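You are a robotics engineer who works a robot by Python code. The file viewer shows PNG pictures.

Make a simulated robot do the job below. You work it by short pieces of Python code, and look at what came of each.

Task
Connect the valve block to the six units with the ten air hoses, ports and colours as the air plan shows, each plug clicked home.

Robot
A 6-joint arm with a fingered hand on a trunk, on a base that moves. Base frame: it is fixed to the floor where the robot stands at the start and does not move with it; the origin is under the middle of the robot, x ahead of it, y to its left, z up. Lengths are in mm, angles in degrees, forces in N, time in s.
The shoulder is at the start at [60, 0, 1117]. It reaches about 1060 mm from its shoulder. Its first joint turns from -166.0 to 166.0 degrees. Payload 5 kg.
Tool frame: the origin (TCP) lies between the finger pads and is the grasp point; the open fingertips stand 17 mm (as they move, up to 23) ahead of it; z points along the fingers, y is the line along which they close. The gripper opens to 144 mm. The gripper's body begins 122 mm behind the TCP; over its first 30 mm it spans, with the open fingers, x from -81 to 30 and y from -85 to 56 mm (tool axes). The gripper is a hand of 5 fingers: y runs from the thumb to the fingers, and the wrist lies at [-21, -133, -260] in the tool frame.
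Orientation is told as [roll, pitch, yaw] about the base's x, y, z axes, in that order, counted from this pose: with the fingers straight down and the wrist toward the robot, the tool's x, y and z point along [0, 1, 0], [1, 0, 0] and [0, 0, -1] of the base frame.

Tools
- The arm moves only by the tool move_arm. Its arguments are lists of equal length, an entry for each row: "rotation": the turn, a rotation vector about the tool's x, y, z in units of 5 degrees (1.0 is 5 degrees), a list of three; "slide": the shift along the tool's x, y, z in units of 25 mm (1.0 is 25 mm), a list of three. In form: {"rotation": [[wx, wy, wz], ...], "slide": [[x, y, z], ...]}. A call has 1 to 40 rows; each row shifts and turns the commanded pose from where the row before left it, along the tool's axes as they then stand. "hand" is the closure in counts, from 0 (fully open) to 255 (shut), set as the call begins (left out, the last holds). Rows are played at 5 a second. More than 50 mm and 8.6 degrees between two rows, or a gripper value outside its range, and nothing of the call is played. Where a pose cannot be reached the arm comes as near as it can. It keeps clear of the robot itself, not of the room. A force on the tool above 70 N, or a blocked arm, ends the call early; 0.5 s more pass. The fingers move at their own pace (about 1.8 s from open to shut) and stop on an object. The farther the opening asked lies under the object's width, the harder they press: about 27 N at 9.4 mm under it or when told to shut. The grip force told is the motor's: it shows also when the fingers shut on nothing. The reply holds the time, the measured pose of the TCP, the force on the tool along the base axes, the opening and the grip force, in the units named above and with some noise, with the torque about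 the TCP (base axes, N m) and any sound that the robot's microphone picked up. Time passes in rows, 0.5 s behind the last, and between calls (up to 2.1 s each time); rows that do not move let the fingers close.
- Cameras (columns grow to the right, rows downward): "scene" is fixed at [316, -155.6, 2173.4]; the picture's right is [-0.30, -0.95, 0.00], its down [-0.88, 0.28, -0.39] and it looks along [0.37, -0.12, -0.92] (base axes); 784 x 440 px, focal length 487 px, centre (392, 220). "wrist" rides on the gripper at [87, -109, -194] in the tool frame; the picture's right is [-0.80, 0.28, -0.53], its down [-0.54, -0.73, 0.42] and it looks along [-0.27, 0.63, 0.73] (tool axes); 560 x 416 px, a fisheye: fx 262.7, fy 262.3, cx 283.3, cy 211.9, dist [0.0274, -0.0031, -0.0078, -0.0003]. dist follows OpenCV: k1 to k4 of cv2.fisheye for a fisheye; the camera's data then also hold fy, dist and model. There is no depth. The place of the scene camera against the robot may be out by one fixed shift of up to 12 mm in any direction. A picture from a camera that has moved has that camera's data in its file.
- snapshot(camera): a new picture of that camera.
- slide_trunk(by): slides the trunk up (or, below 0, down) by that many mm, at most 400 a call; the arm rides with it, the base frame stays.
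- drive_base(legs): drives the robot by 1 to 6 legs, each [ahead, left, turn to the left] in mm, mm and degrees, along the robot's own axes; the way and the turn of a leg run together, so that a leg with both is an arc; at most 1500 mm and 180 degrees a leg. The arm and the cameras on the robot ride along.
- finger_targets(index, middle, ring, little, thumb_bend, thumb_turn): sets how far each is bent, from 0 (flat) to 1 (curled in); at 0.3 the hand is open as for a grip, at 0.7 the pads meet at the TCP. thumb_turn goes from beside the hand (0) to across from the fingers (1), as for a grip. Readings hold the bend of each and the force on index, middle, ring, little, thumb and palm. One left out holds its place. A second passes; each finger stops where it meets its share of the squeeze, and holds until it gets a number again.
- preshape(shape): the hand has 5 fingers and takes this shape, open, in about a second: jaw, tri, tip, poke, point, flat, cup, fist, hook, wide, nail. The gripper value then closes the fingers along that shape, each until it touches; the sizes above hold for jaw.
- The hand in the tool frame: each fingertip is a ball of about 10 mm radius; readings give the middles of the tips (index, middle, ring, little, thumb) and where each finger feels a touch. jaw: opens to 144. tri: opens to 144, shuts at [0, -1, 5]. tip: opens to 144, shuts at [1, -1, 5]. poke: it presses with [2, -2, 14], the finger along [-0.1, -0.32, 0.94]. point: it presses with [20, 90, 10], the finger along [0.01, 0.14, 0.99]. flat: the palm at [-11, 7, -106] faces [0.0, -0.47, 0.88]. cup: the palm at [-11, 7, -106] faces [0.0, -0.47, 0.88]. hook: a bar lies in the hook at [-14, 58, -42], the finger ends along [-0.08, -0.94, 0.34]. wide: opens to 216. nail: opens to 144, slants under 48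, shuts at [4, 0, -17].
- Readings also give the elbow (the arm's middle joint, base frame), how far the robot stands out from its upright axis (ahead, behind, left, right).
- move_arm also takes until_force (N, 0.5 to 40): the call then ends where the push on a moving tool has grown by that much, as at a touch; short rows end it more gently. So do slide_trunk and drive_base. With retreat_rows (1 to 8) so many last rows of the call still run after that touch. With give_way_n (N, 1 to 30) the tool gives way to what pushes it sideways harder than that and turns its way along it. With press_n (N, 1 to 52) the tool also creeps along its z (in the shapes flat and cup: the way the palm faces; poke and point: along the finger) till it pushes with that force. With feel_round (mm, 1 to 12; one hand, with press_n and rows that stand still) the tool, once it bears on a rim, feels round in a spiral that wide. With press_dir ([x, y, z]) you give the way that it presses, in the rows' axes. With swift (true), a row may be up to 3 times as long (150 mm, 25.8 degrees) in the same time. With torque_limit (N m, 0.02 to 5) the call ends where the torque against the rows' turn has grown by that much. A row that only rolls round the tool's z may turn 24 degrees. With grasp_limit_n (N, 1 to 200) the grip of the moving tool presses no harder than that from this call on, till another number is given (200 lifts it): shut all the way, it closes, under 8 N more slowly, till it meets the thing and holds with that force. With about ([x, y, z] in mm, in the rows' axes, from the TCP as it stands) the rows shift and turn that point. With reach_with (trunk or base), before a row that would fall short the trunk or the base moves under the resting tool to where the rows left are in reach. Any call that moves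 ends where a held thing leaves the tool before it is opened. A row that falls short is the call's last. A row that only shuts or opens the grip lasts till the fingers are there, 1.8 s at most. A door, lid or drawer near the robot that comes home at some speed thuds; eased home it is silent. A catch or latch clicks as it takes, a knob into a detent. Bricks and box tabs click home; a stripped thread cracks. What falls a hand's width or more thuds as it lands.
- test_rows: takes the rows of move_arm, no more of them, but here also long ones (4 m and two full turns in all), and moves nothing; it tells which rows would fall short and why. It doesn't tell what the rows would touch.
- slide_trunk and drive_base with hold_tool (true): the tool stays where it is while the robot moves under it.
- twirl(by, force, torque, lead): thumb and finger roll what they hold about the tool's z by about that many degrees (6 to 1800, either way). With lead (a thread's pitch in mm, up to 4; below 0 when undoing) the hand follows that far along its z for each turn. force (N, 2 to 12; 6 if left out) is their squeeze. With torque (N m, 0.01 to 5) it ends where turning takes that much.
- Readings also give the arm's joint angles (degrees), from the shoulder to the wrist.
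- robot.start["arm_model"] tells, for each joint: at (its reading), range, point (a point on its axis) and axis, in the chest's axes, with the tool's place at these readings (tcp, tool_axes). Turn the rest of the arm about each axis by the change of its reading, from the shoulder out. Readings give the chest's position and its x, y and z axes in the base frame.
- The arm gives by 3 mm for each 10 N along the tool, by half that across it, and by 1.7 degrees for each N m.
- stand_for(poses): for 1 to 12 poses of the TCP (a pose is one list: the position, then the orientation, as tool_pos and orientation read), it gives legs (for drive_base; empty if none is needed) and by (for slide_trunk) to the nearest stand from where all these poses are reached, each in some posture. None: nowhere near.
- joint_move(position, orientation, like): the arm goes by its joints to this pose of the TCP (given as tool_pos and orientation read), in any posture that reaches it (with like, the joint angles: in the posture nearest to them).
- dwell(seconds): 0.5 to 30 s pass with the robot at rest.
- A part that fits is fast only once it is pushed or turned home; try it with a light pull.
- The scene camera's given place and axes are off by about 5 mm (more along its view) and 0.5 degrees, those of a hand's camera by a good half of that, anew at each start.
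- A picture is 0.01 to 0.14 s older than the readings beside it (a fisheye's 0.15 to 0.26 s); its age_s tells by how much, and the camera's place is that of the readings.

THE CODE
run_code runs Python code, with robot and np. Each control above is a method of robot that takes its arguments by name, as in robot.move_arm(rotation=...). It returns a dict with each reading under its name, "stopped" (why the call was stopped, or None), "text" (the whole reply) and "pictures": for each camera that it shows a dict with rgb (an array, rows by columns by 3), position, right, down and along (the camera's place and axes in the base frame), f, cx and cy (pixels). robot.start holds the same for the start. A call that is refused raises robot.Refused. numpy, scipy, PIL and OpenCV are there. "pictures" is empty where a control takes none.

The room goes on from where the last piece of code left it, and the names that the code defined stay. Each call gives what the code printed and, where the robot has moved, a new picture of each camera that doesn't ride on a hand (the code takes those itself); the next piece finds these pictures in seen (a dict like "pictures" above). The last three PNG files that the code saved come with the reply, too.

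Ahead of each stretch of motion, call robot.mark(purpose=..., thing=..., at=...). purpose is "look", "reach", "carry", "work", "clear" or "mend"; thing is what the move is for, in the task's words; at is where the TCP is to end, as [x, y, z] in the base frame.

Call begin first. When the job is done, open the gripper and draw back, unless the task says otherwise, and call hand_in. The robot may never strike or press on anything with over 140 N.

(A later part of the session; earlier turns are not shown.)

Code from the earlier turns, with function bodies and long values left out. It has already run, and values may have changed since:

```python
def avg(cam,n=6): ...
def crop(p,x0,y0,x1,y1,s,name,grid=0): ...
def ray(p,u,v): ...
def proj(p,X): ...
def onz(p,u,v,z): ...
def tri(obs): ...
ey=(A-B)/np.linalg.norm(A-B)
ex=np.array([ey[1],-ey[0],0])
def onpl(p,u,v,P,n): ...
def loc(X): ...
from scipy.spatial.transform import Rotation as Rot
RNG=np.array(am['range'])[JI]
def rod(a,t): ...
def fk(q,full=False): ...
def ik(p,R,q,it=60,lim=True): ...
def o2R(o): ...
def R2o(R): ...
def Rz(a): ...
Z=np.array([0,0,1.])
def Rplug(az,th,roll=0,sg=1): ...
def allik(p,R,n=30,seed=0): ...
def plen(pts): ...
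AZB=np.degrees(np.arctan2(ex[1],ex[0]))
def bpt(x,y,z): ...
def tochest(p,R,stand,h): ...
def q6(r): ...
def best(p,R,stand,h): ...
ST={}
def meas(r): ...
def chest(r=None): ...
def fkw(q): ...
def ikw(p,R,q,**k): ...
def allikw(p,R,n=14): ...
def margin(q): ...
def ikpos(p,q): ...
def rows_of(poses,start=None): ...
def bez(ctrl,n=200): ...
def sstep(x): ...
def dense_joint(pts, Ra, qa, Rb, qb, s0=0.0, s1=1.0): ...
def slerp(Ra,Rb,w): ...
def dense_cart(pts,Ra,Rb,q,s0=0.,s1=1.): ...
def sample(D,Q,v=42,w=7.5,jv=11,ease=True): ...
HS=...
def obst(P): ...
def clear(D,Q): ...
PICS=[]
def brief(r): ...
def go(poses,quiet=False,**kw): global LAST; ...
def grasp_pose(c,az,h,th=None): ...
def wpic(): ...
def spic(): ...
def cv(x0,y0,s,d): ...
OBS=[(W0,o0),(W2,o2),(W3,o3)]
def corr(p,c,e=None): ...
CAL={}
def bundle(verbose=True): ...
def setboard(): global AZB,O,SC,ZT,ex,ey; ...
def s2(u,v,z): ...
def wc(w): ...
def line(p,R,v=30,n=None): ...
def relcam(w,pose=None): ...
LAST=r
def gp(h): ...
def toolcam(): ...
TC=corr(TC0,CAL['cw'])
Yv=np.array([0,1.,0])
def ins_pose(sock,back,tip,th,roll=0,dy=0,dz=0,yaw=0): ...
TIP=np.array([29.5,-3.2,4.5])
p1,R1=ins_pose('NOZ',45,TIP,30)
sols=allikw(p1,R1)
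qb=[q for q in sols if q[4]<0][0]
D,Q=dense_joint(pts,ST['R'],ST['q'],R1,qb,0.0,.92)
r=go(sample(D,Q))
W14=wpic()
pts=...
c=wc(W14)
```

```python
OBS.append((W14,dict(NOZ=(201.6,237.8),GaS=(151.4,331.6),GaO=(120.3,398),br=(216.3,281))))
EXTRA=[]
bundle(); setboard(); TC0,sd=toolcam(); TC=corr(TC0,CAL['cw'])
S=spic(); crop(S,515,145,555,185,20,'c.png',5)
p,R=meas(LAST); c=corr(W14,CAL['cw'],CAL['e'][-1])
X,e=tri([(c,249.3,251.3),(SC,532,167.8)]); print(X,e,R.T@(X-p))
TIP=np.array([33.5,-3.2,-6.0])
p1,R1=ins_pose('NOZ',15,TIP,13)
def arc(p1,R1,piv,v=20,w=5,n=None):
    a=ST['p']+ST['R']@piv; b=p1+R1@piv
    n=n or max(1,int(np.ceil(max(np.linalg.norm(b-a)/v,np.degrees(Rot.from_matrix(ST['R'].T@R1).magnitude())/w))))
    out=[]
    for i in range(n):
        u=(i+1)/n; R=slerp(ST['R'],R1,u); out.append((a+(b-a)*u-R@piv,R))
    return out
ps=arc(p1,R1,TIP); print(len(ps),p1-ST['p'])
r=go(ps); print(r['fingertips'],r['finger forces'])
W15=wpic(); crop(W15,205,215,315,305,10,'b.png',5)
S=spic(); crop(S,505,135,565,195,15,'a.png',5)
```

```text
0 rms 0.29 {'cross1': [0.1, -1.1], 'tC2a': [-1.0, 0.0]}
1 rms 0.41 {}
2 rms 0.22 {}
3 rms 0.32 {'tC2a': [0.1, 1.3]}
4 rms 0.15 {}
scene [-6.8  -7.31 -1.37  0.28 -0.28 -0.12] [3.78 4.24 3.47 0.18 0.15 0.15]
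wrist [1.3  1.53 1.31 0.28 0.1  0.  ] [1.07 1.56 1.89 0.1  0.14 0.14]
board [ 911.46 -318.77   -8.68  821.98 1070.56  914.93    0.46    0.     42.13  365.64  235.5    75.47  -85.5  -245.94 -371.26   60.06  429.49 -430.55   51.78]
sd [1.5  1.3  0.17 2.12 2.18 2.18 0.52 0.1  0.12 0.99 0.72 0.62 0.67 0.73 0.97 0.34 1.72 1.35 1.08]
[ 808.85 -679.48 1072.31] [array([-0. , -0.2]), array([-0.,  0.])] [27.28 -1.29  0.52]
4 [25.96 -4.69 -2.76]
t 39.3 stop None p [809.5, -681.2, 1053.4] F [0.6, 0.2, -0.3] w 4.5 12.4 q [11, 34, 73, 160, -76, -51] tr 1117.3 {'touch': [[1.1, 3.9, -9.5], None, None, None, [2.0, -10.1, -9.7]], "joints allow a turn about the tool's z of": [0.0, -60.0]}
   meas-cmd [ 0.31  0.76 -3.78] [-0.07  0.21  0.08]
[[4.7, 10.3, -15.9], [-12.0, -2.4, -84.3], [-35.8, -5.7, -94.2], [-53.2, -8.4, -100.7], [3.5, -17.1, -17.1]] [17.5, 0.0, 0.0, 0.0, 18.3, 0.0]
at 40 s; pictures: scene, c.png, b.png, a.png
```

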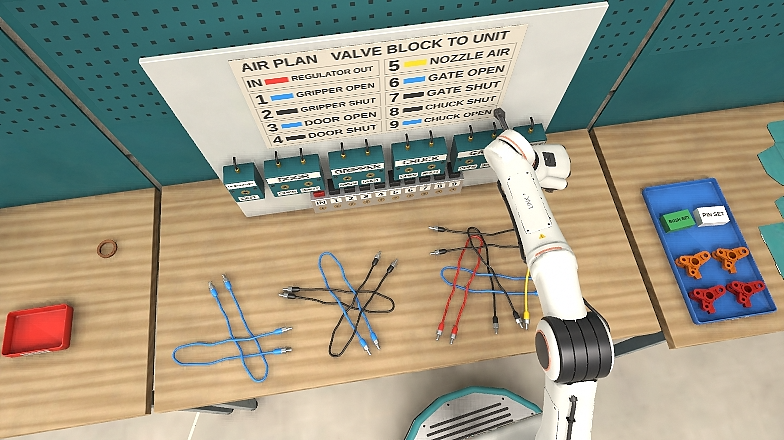

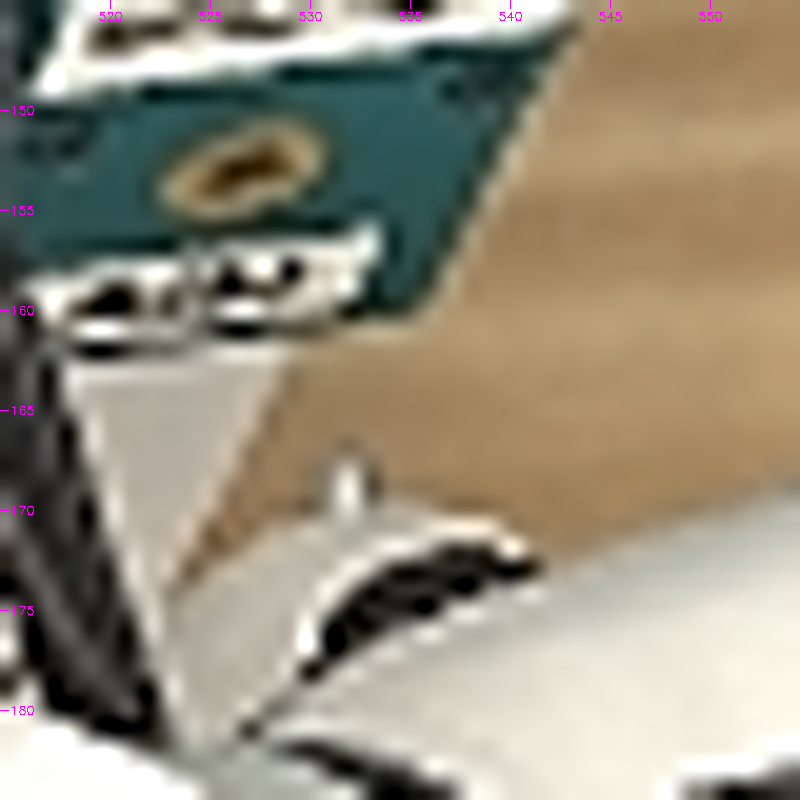

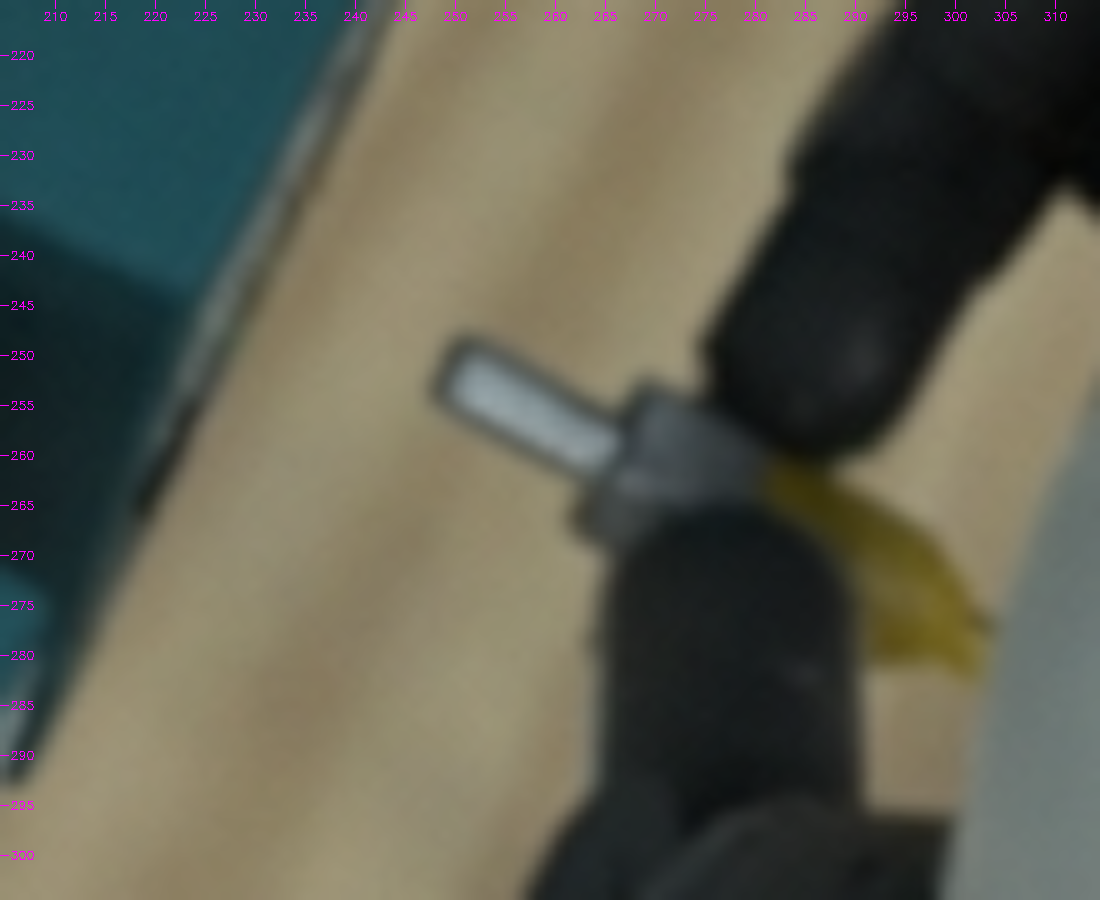

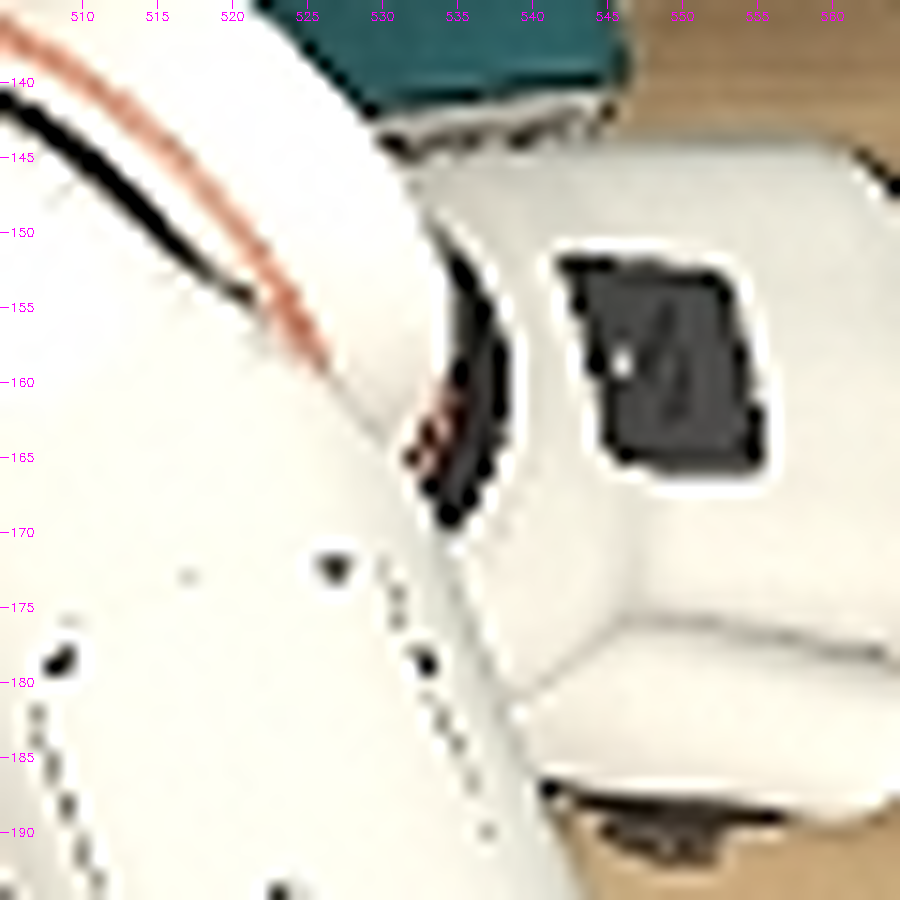

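```python
def fkr(r):
    c,C=chest(r); p,R=fk(q6(r)); return C@p+c,C@R
def campose(w):
    M=Rot.from_matrix(np.array([w['right'],w['down'],w['along']]).T).as_matrix(); M0=np.array([TC0['right'],TC0['down'],TC0['along']]).T
    R=M@M0.T; return np.array(w['position'])-R@TC0['position'],R
for w in PICS:
    r=w['r']; p,R=meas(r); pf,Rf=fkr(r); pc,Rc=campose(w); pm,Rm=w['cmd']
    print(r['clock'],'meas-cmd',(p-pm).round(1),'fk-cmd',(pf-pm).round(1),'cam-cmd',(pc-pm).round(1),'chest',r['chest position'],r['robot x, y, heading'],np.degrees(Rot.from_matrix(chest(r)[1]).as_rotvec()))
crop(W15,0,0,560,416,2,'a.png')
```

```text
9.3 meas-cmd [-0.8 -2.5 -1.7] fk-cmd [-1.4 -2.5 -2.4] cam-cmd [-0.9 -2.4 -1.3] chest [69.1, -416.5, 1117.2] [72.4, -417.4, -0.3] [ 0.06  0.04 -0.25]
10.5 meas-cmd [-1.1 -2.5 -1.5] fk-cmd [-2.2 -1.1 -2. ] cam-cmd [-2.  -0.9 -0.7] chest [69.2, -416.6, 1117.2] [72.4, -417.4, -0.3] [ 0.07  0.05 -0.24]
12.5 meas-cmd [0. 0. 0.] fk-cmd [-0.3  0.6 -0.8] cam-cmd [ 0.2  1.2 -0.8] chest [69.2, -416.5, 1117.2] [72.4, -417.4, -0.3] [ 0.06  0.04 -0.24]
13.7 meas-cmd [ 1.4 -0.5  0.2] fk-cmd [-0.   0.1 -0.2] cam-cmd [ 0.6  0.4 -1.5] chest [69.2, -416.3, 1117.2] [72.4, -417.3, -0.3] [ 0.05  0.05 -0.24]
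15.0 meas-cmd [0. 0. 0.] fk-cmd [ 0.2 -0.1 -0.6] cam-cmd [ 0.7  0.8 -0.2] chest [69.3, -416.5, 1117.2] [72.4, -417.4, -0.3] [ 0.06  0.05 -0.24]
18.9 meas-cmd [ 0.1 -0.1  0. ] fk-cmd [ 0.3 -0.4  0.2] cam-cmd [ 0.7  0.7 -0.3] chest [69.2, -416.5, 1117.2] [72.4, -417.4, -0.3] [ 0.06  0.05 -0.24]
21.0 meas-cmd [0. 0. 0.] fk-cmd [-1.2 -1.9 -1.3] cam-cmd [ 0.3 -1.7 -0.6] chest [69.1, -416.5, 1117.1] [72.4, -417.4, -0.3] [ 0.06  0.04 -0.25]
22.0 meas-cmd [-2.6 -2.5  0.2] fk-cmd [-2.7 -2.8  0.2] cam-cmd [-3.1 -2.3  1.9] chest [68.7, -416.6, 1117.2] [72.3, -417.4, -0.4] [ 0.06  0.02 -0.25]
24.0 meas-cmd [0. 0. 0.] fk-cmd [-0.2  1.8 -0.8] cam-cmd [0.2 0.  0.2] chest [69.0, -416.6, 1117.1] [72.3, -417.4, -0.3] [ 0.07  0.03 -0.25]
26.3 meas-cmd [0. 0. 0.] fk-cmd [-0.8 -0.6 -0. ] cam-cmd [-1.5 -0.6  0. ] chest [69.1, -416.5, 1117.1] [72.4, -417.4, -0.3] [ 0.06  0.04 -0.24]
29.2 meas-cmd [0. 0. 0.] fk-cmd [-0.4  1.   0.1] cam-cmd [ 0.   1.7 -0.6] chest [69.1, -416.5, 1117.2] [72.4, -417.4, -0.3] [ 0.06  0.03 -0.25]
30.7 meas-cmd [ 0.4  1.7 -0.6] fk-cmd [-0.4  0.6 -0.8] cam-cmd [0.5 1.  0.5] chest [69.1, -416.6, 1117.1] [72.4, -417.4, -0.3] [ 0.07  0.04 -0.24]
36.8 meas-cmd [ 1.8  0.2 -0.7] fk-cmd [-0.7  0.1 -1.3] cam-cmd [-1.8  3.2 -0.4] chest [69.1, -416.5, 1117.3] [72.4, -417.3, -0.3] [ 0.01  0.07 -0.24]
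39.3 meas-cmd [ 0.3  0.8 -3.8] fk-cmd [-0.7 -1.1 -2.7] cam-cmd [-0.9  3.2 -2. ] chest [69.5, -416.6, 1117.3] [72.3, -417.4, -0.3] [ 0.01  0.09 -0.24]
at 40 s; pictures: a.png
```

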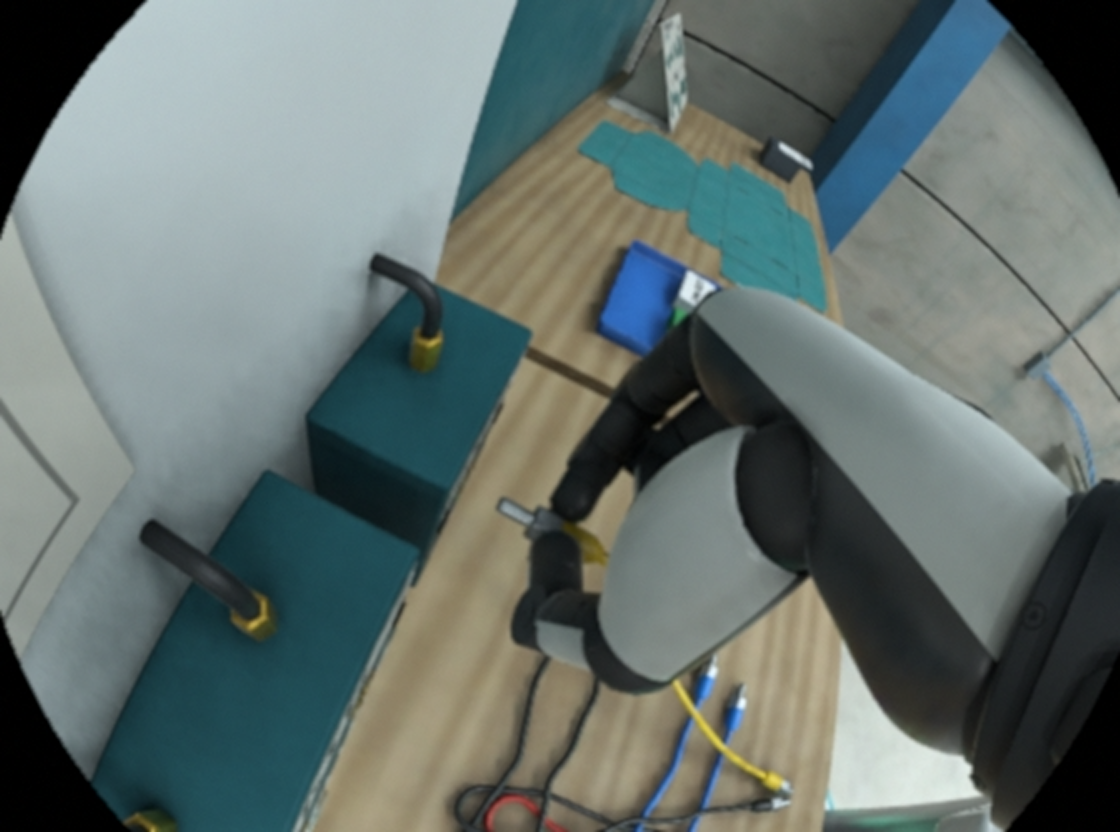

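```python
def est(w=None):
    r=w['r'] if w else LAST
    ps=[meas(r),fkr(r)]+([campose(w)] if w else [])
    return np.mean([p for p,R in ps],0),Rot.from_matrix([R for p,R in ps]).mean().as_matrix()
def brd(X,sock): D=X-CAL['P'][sock]; return np.array([D@ex,D@ey,D[2]])
def Fb(r): F=np.array(r.get('mean force',r['force'])); return np.array([F@ex,F@ey,F[2]]).round(1)
p,R=est(W15); e=brd(p+R@TIP,'NOZ'); print(e)
robot.mark(purpose='work',thing='yellow hose plug into NOZZLE AIR',at=(CAL['P']['NOZ']-16*ex).round().tolist())
p0=ST['p']-ey*e[1]-Z*e[2]; Rr=ST['R']
r=go([(p0+ex*s,Rr) for s in (4,8,11,13,15,17,19,21,23,25,27,29)],until_force=3)
W16=wpic(); p,R=est(W16); print(brd(p+R@TIP,'NOZ'),Fb(r),r['finger forces'])
crop(W16,205,215,315,305,10,'b.png',5)
```

```text
[-15.54   0.9   -2.93]
t 42.3 stop stopped in row 10: the force on the tool changed by as much as was asked; the commanded pose now lies on the row's line, as far along as the tool got p [829.5, -685.7, 1057.0] F [-0.4, -0.8, -0.6] w 4.5 15.9 q [11, 38, 67, 162, -79, -52] tr 1117.3 {'touch': [[7.5, 4.7, -8.9], None, None, None, [4.8, -10.1, -9.2]], "joints allow a turn about the tool's z of": [0.0, -60.0], 'stopped in row 10': "the force on the tool changed by as much as was asked; the commanded pose now lies on the row's line, as far along as the tool got"}
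   meas-cmd [-8.22  1.53 -3.11] [ 0.03  0.2  -0.02]
[ 5.34 -0.99  0.33] [-0.3 -0.9 -0.6] [14.5, 0.1, 0.0, 0.0, 14.1, 0.0]
at 42 s; pictures: scene, b.png
```

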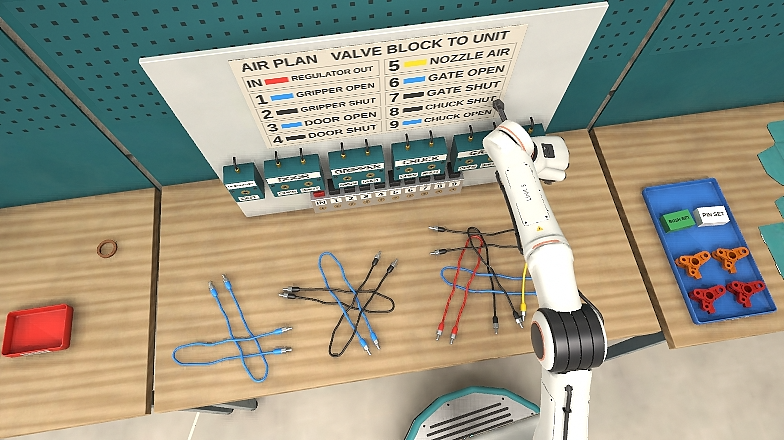

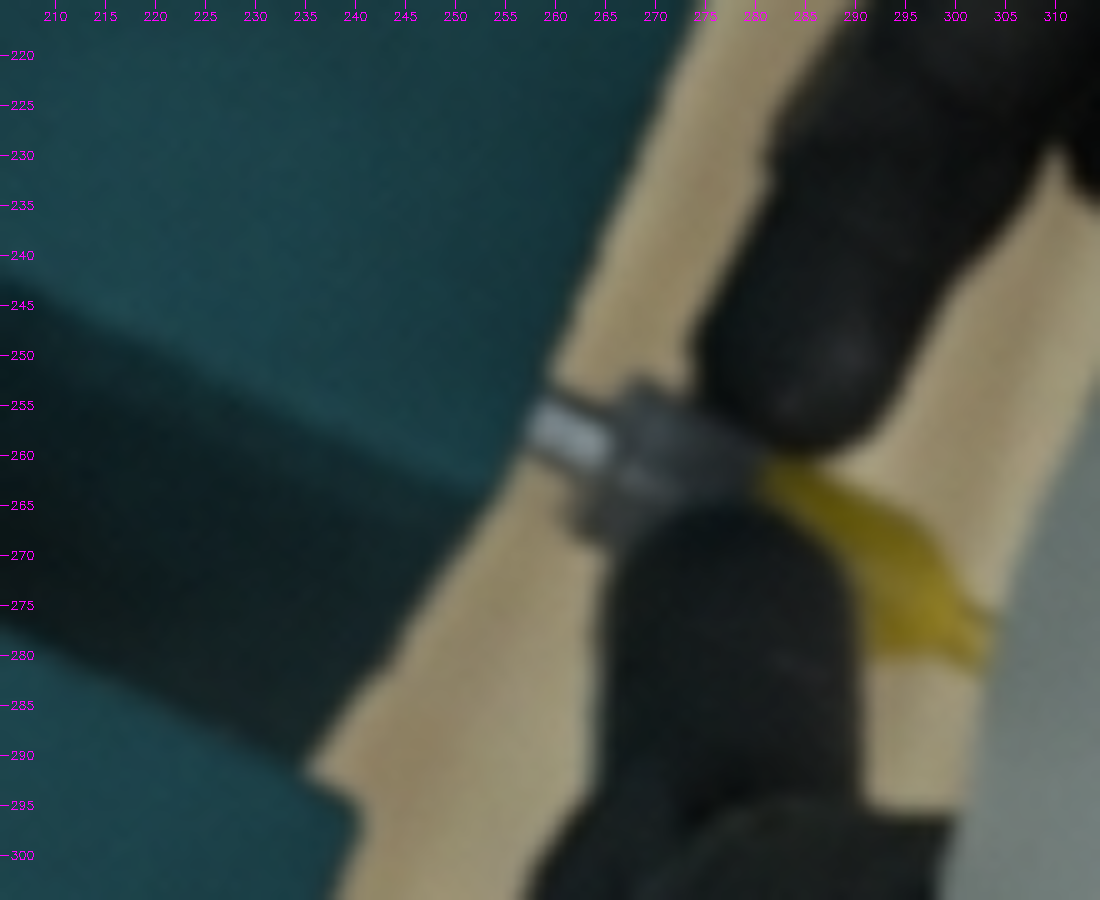

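```python
p0=ST['p'].copy(); Rr=ST['R']
r=go([(p0+ex*s+Z*min(2.5,s*.5),Rr) for s in (2,4,6,8,10,12,14,16)],until_force=20)
W17=wpic(); p,R=est(W17); print(brd(p+R@TIP,'NOZ'),Fb(r),r['finger forces'],r['fingertips'])
crop(W17,205,215,315,305,10,'b.png',5)
```

```text
t 44.4 stop None p [844.0, -687.2, 1060.8] F [-8.3, 1.4, -2.4] w 3.7 26.7 q [11, 41, 62, 164, -81, -53] tr 1117.2 {'touch': [[2.1, 4.6, -10.5], None, None, None, [3.2, -10.3, -8.6]], "joints allow a turn about the tool's z of": [0.0, -60.0], 'heard': 'snap'}
   meas-cmd [-1.32  0.91  1.3 ] [-0.08  0.11  0.1 ]
[19.75 -0.75  3.74] [-8.4  0.1 -2.4] [24.6, 0.0, 0.1, 0.0, 26.1, 0.0] [[5.2, 10.5, -15.9], [-13.2, -3.1, -84.6], [-36.4, -5.3, -92.9], [-52.9, -8.5, -100.5], [1.7, -16.8, -16.8]]
at 45 s; pictures: scene, b.png
```

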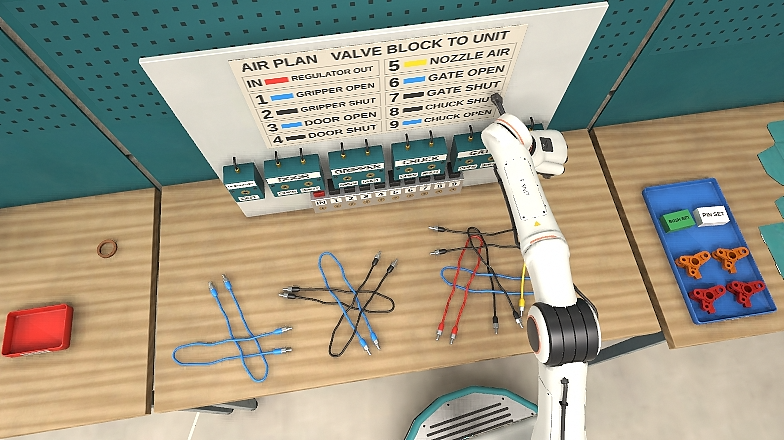

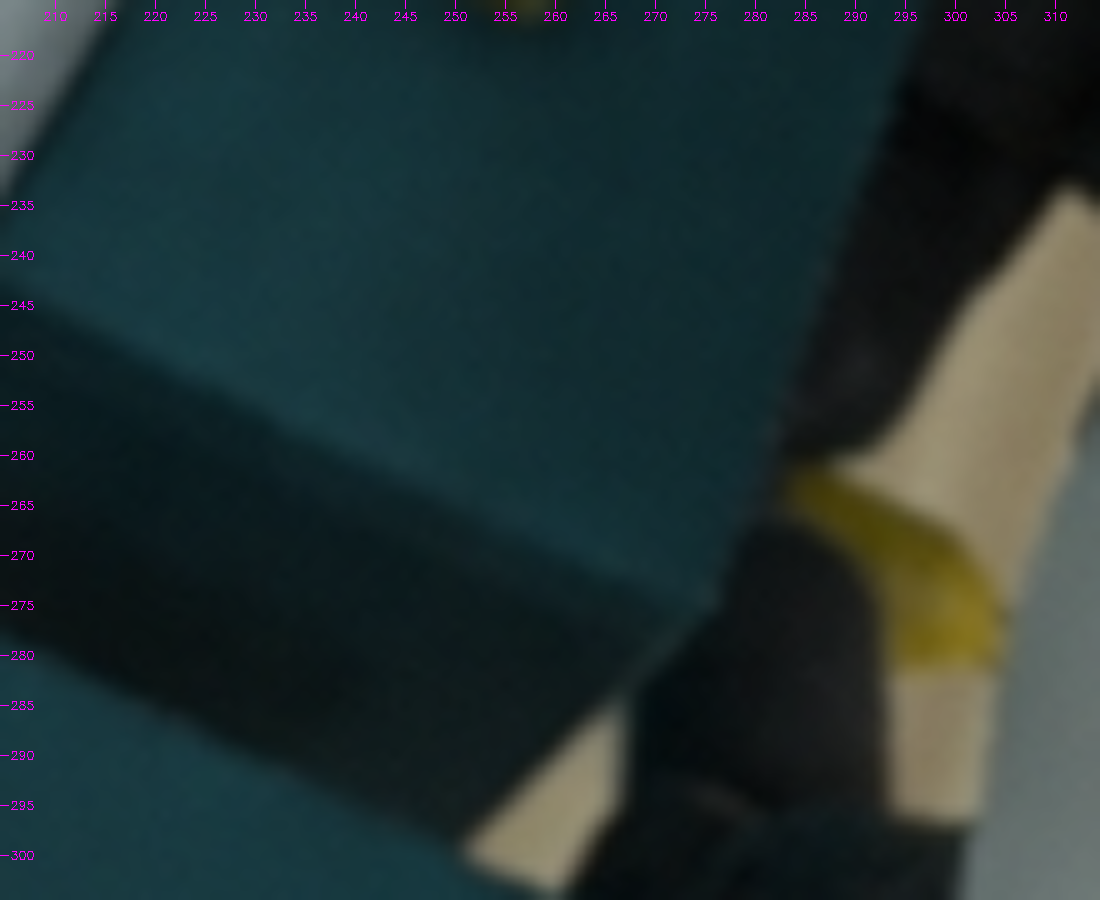

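```python
p0=ST['p'].copy(); Rr=ST['R']
r=go([(p0-ex*s,Rr) for s in (3,6,7)])
W18=wpic(); p,R=est(W18); print(brd(p+R@TIP,'NOZ'),Fb(r),r['finger forces'],r['fingertips'])
crop(W18,205,215,315,305,10,'b.png',5)
```

```text
t 45.8 stop None p [841.5, -687.9, 1061.1] F [6.7, -2.8, -1.8] w 3.2 26.3 q [11, 40, 63, 163, -81, -53] tr 1116.2 {'touch': [[4.6, 3.8, -9.0], None, None, None, [3.2, -10.3, -8.8]], "joints allow a turn about the tool's z of": [0.0, -60.0]}
   meas-cmd [ 3.1  -0.84  1.6 ] [-0.11 -0.08  0.1 ]
[17.99 -0.17  3.16] [ 7.  -1.8 -1.8] [26.3, 0.0, 0.0, 0.1, 26.0, 0.0] [[5.2, 10.5, -15.9], [-13.2, -3.1, -84.6], [-36.4, -5.3, -92.9], [-52.9, -8.5, -100.5], [3.6, -18.2, -17.0]]
at 46 s; pictures: scene, b.png
```

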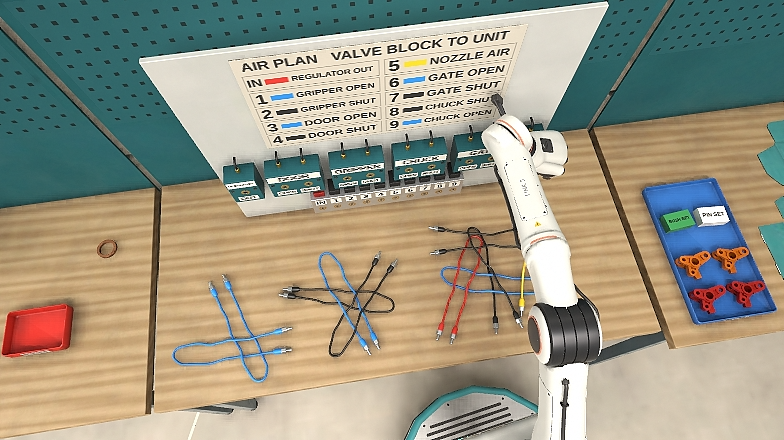

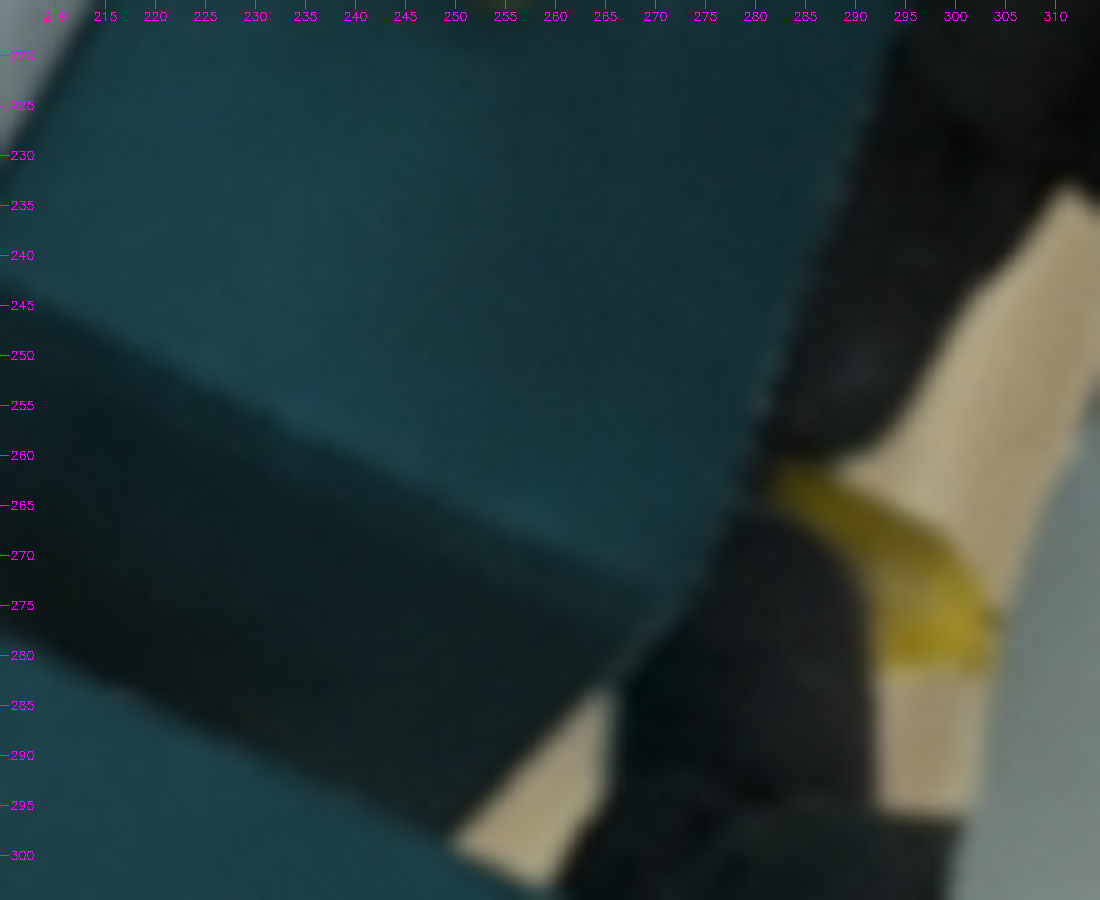

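```python
S=spic(); crop(S,480,260,570,350,10,'a.png',5)
crop(W15,310,310,430,416,8,'b.png',10)
def plug_s(t,b,z=829):
    T=s2(*t,z);B=s2(*b,z); d=T-B; L=np.linalg.norm(d); az=np.degrees(np.arctan2(d[1],d[0])); print('tip',T,'board',loc(T).round(),'az',az.round(1),'len',L.round(1)); return T,az
def uv(az): return np.array([np.cos(np.radians(az)),np.sin(np.radians(az)),0])
NE=np.array([3.3,-.5,-8.0])
def gpose(T,az,th,h=0,side=0,back=36.5,roll=0):
    R=Rplug(az,th,roll); c=T-uv(az)*back+uv(az-90)*side; p=c-R@NE; t=np.radians(th)
    p[2]=821+5.2*np.sin(t)-7.4*np.cos(t)+h; return p,R
T,az=plug_s((526.5,329.5),(526,310.5))
for th in (10,20,30): print(th,np.round(allikw(*gpose(T,az,th))).tolist())
TIP0=np.array([39.5,-3.2,-5.5])
for th,ro in [(20,0),(27,0),(20,-10),(27,-10),(20,10),(27,10)]: print('L5',th,ro,np.round(allikw(*ins_pose('L5',-19 if th>20 else 0,TIP0,th,ro))).tolist())
```

```text
tip [ 454.48 -574.34  829.  ] board [-463. -322.    7.] az 157.8 len 52.8
10 [[41.0, 34.0, 113.0, 17.0, 72.0, -151.0], [41.0, 34.0, 113.0, -123.0, -72.0, 69.0]]
20 [[39.0, 40.0, 105.0, 8.0, 82.0, -145.0], [39.0, 40.0, 105.0, -125.0, -82.0, 83.0]]
30 [[38.0, 46.0, 96.0, 1.0, 93.0, -140.0], [38.0, 46.0, 96.0, -124.0, -93.0, 95.0]]
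L5 20 0 [[-19.0, 55.0, 63.0, -69.0, 85.0, 118.0], [-19.0, 55.0, 63.0, 161.0, -85.0, -13.0]]
L5 27 0 [[-20.0, 55.0, 65.0, -72.0, 79.0, 128.0], [-20.0, 55.0, 65.0, 153.0, -79.0, -7.0]]
L5 20 -10 [[-22.0, 60.0, 57.0, -80.0, 96.0, 114.0], [-22.0, 60.0, 57.0, 158.0, -96.0, -8.0]]
L5 27 -10 [[-22.0, 60.0, 59.0, -83.0, 90.0, 124.0], [-22.0, 60.0, 59.0, 151.0, -90.0, -3.0]]
L5 20 10 [[-16.0, 50.0, 69.0, -58.0, 75.0, 120.0], [-16.0, 50.0, 69.0, 164.0, -75.0, -18.0]]
L5 27 10 [[-17.0, 51.0, 70.0, -62.0, 69.0, 131.0], [-17.0, 51.0, 70.0, 156.0, -69.0, -11.0]]
at 46 s; pictures: a.png, b.png
```

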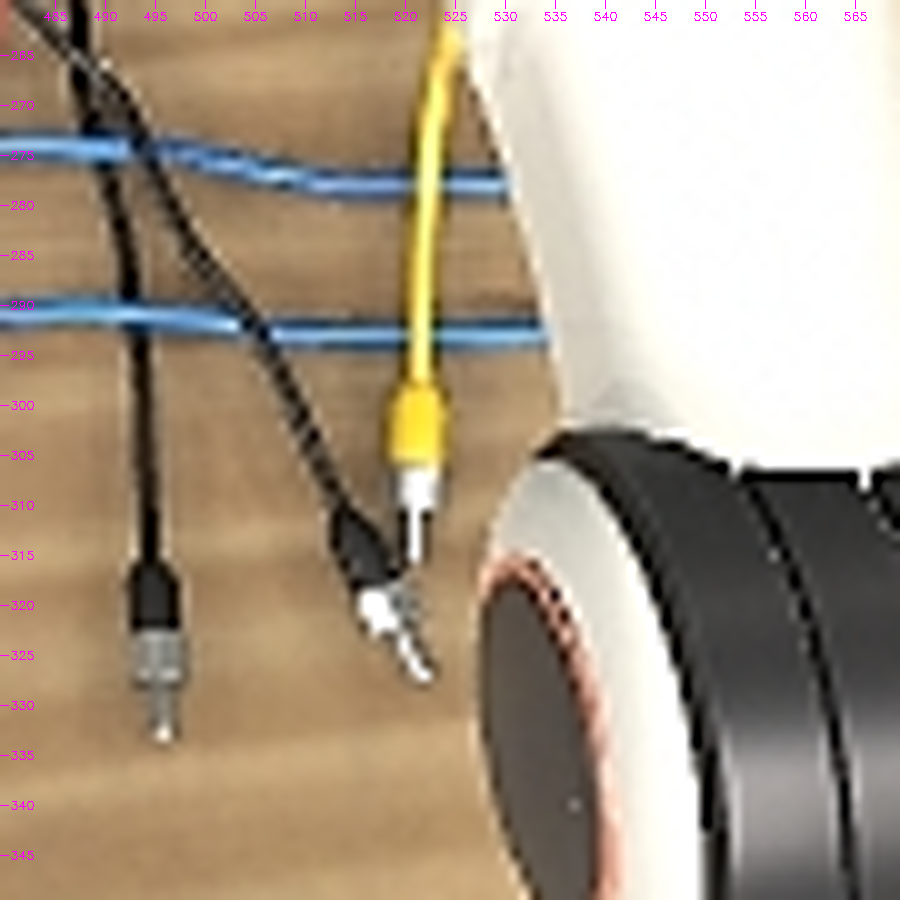

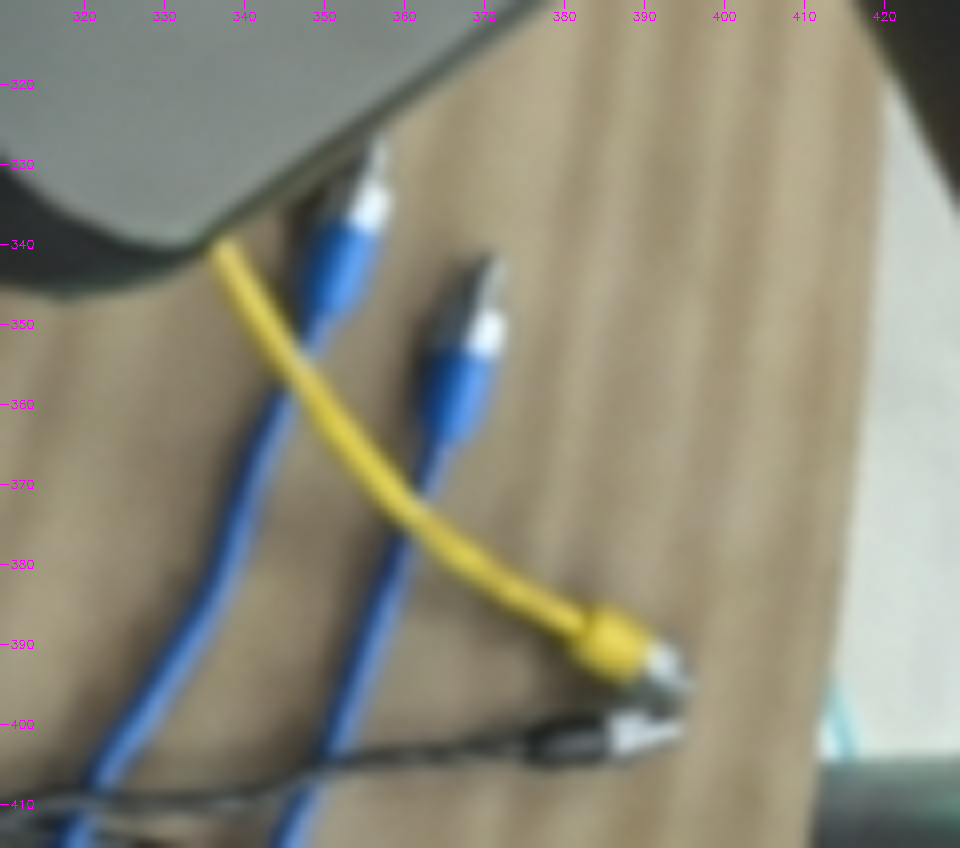

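```python
crop(W18,330,330,430,416,10,'b.png',5)
c=wc(W18)
for uv_ in [(521,316),(521.2,306),(521.2,297.5),(522.3,278)]:
    print([proj(c,s2(*uv_,z)).round(1).tolist() for z in (825,835,845,855,875)])
```

```text
[[392.6, 397.6], [396.2, 399.0], [400.0, 400.4], [403.8, 401.8], [411.8, 404.7]]
[[383.4, 392.2], [387.1, 393.7], [391.0, 395.2], [394.9, 396.7], [403.0, 399.7]]
[[375.1, 387.5], [378.8, 389.0], [382.7, 390.6], [386.7, 392.1], [394.9, 395.3]]
[[354.7, 373.6], [358.4, 375.3], [362.3, 376.9], [366.4, 378.6], [374.8, 382.0]]
at 46 s; pictures: b.png
```

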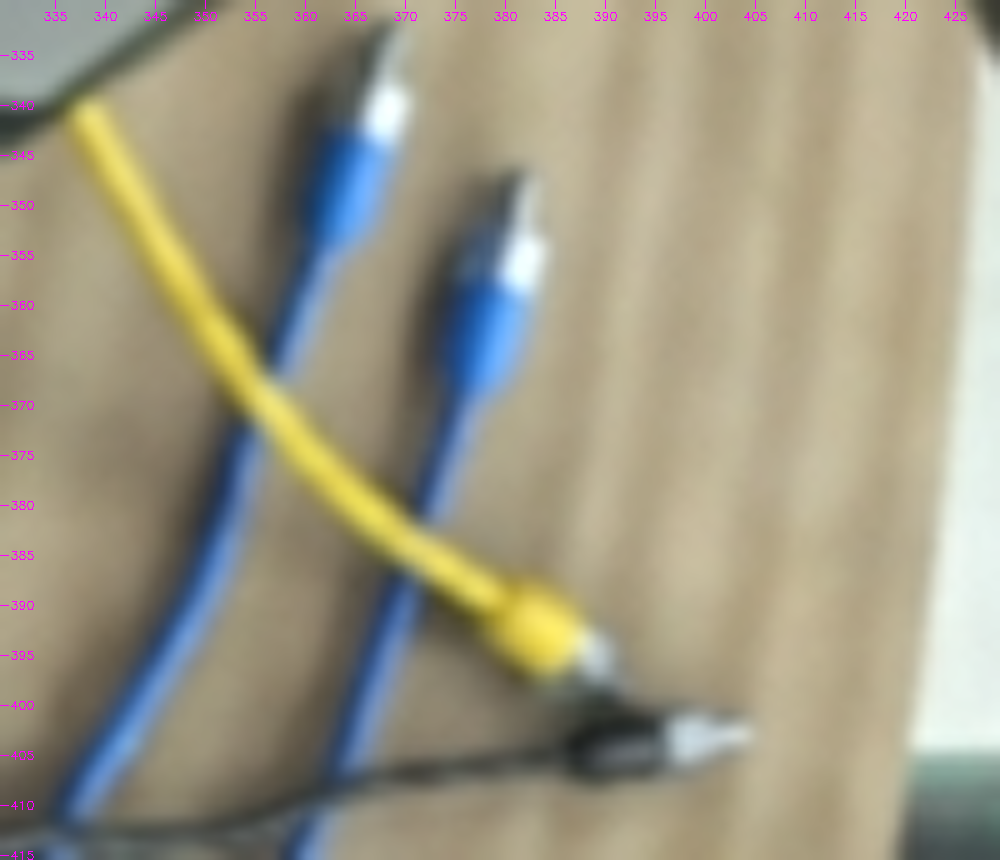

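```python
def plan(ctrl,R1,pick=None,s0=0.,s1=.95,verbose=True):
    pts=bez([ST['p']]+list(ctrl)); out=[]
    qa,ok=ikw(ST['p'],ST['R'],ST['q'],lim=False); qa=np.clip(qa,RNG[:,0],RNG[:,1])
    for qb in allikw(pts[-1],R1):
        if margin(qb)<1: continue
        if pick and not pick(qb): continue
        try: D,Q=dense_joint(pts,ST['R'],qa,R1,qb,s0,s1)
        except Exception as e:
            if verbose: print('  no',qb.round(),str(e)[:80])
            continue
        ps=sample(D,Q); cl=clear(D,Q); mg=min(margin(q) for q in Q[3:])
        if verbose: print('  end',qb.round(),'rows',len(ps),'clear',cl,'margin',round(mg))
        if mg>=0: out.append((len(ps),ps,cl,qb,Q,D))
    out.sort(key=lambda o:o[0]); return out
def check(ps):
    rot,sl=rows_of(ps[:40]); t=robot.test_rows(rotation=rot,slide=sl)['text'].split('\n')[0]; print('  test:',t[:260]); return t.startswith('every row')
HS[0]=[86.5,-107.5,-192.5,17]
T=s2(521,316,825); B=s2(521.2,297.5,838); az=np.degrees(np.arctan2(*(T-B)[[1,0]])); print(T,B,az,np.linalg.norm(T-B))
p1,R1=gpose(T,az,10,h=65)
p0=ST['p']
pl=plan([p0+Z*70-ex*25,p0+Z*70-ex*130,p1+Z*230,p1],R1,pick=lambda q:q[4]>0,s0=.1)
ok=check(pl[0][1]); print(pl[0][4][::22].round())
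```

```text
[ 493.84 -576.11  825.  ] [ 539.97 -593.39  838.  ] 159.46652979970816 50.94222451896926
  end [  37.   30.  106.   11.   82. -148.] rows 28 clear (8, 0, 0) margin 0
  test: every row is in reach
[[  11.   39.   64.  163.  -80.  -52.]
 [  11.   34.   69.  162.  -80.  -54.]
 [  10.   23.   86.  148.  -64.  -62.]
 [  12.   10.  105.  128.  -42.  -74.]
 [  18.   -1.  121.  104.  -17.  -89.]
 [  27.   -8.  129.   79.   10. -104.]
 [  35.   -8.  128.   55.   37. -118.]
 [  39.   -0.  122.   33.   61. -132.]
 [  39.   15.  112.   16.   79. -142.]
 [  37.   30.  106.   11.   82. -147.]]
at 46 s; pictures: scene
```

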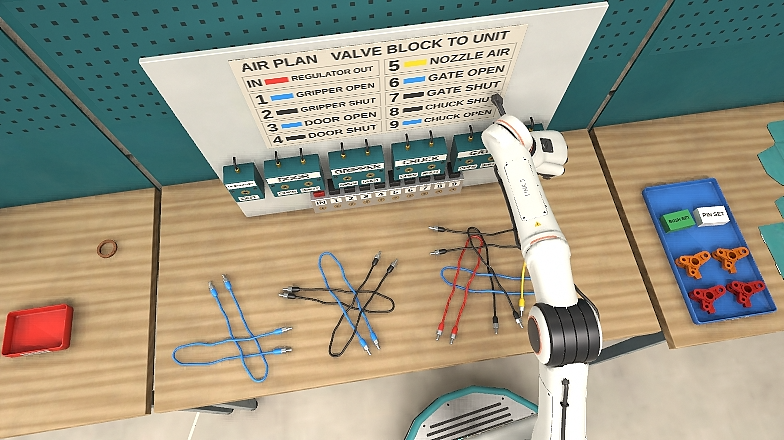

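```python
robot.mark(purpose='reach',thing='yellow hose, second plug',at=gpose(T,az,10,h=8)[0].round().tolist())
r=go([(ST['p'],ST['R'])]*2+pl[0][1],hand=208); print(r['fingertips'])
W=wpic(); crop(W,0,0,560,416,2,'a.png'); crop(W,230,220,350,320,9,'b.png',5)
S=spic()
```

```text
t 54.1 stop None p [528.5, -589.6, 883.6] F [-0.5, -0.3, 1.0] w 27.7 0.1 q [38, 30, 106, 11, 82, -148] tr 1118.3 {"joints allow a turn about the tool's z of": [80.0, -30.0]}
   meas-cmd [-1.44 -0.5   3.98] [ 0.09 -0.04  0.03]
[[3.3, 23.7, -16.0], [-11.7, -4.7, -67.3], [-34.8, -9.3, -79.5], [-51.1, -11.9, -86.9], [3.5, -25.9, -17.8]]
at 54 s; pictures: scene, a.png, b.png
```

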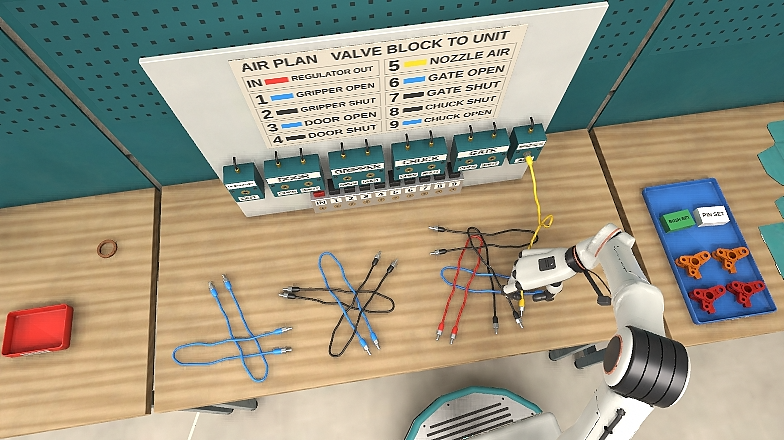

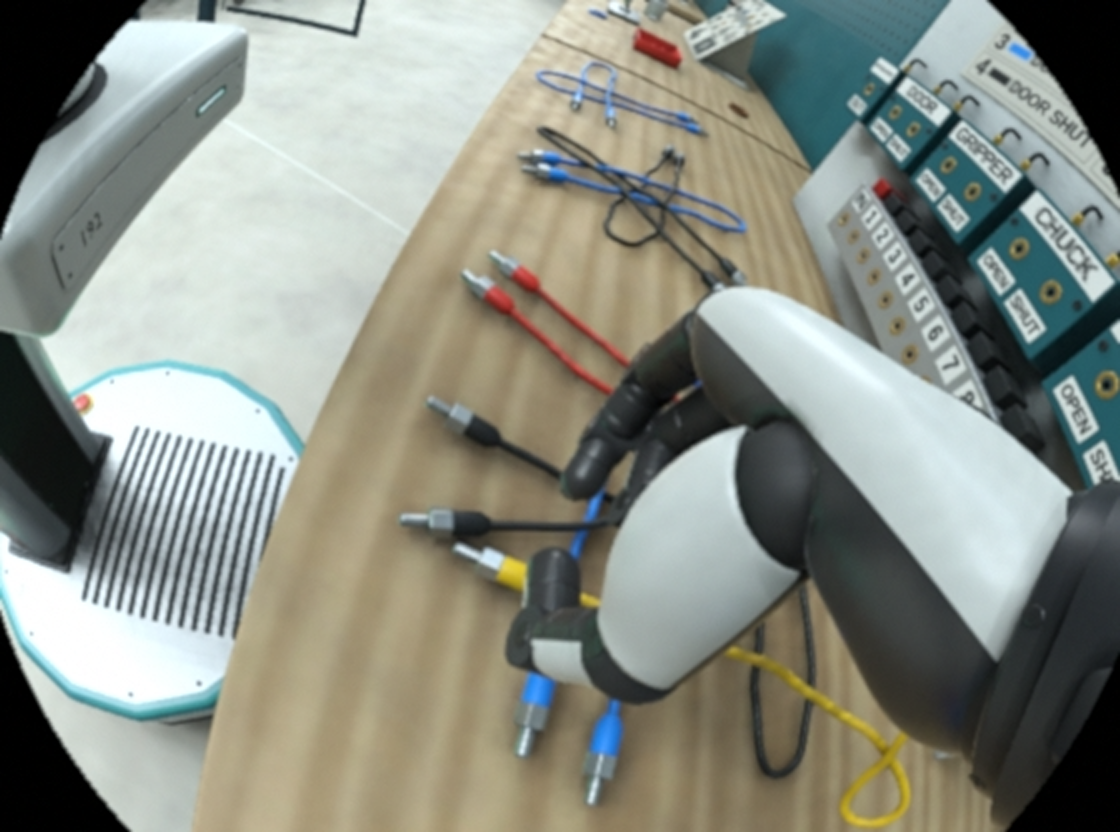

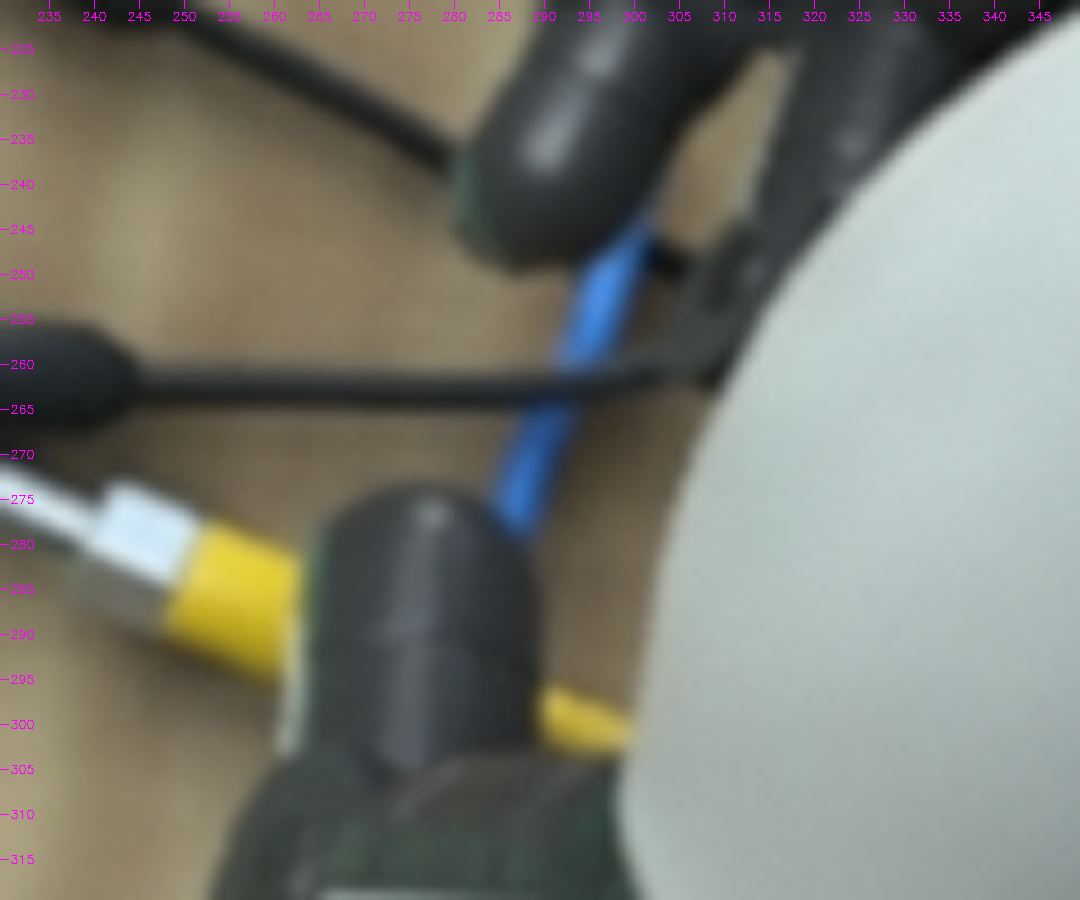

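```python
def sync(w=None):
    ST['p'],ST['R']=est(w)
def wcam(w):
    p,R=est(w); c=dict(TC); c.update(position=p+R@TC['position'],right=R@TC['right'],down=R@TC['down'],along=R@TC['along']); return c
sync(W); c=wcam(W)
crop(W,210,245,290,305,12,'b.png',5); crop(S,505,285,540,330,20,'a.png',5)
for a,b in [((227,273.3),(521,316)),((250,284.3),(521.2,306))]: print(tri([(c,*a),(SC,*b)]))
print(tri([(c,200.5,259.8),(SC,523,327.8)]),tri([(c,226.3,260.8),(SC,517.3,318)]))
```

```text
(array([ 494.3, -576.8,  822.9]), [array([-0.2, -0. ]), array([-0. , -0.1])])
(array([ 519.45, -587.51,  826.32]), [array([0., 0.]), array([0., 0.])])
(array([ 463.04, -567.51,  827.49]), [array([-1.1, -0.1]), array([-0.2, -0.4])]) (array([ 491.99, -563.76,  826.2 ]), [array([-0.3, -0.1]), array([-0. , -0.1])])
at 54 s; pictures: b.png, a.png
```

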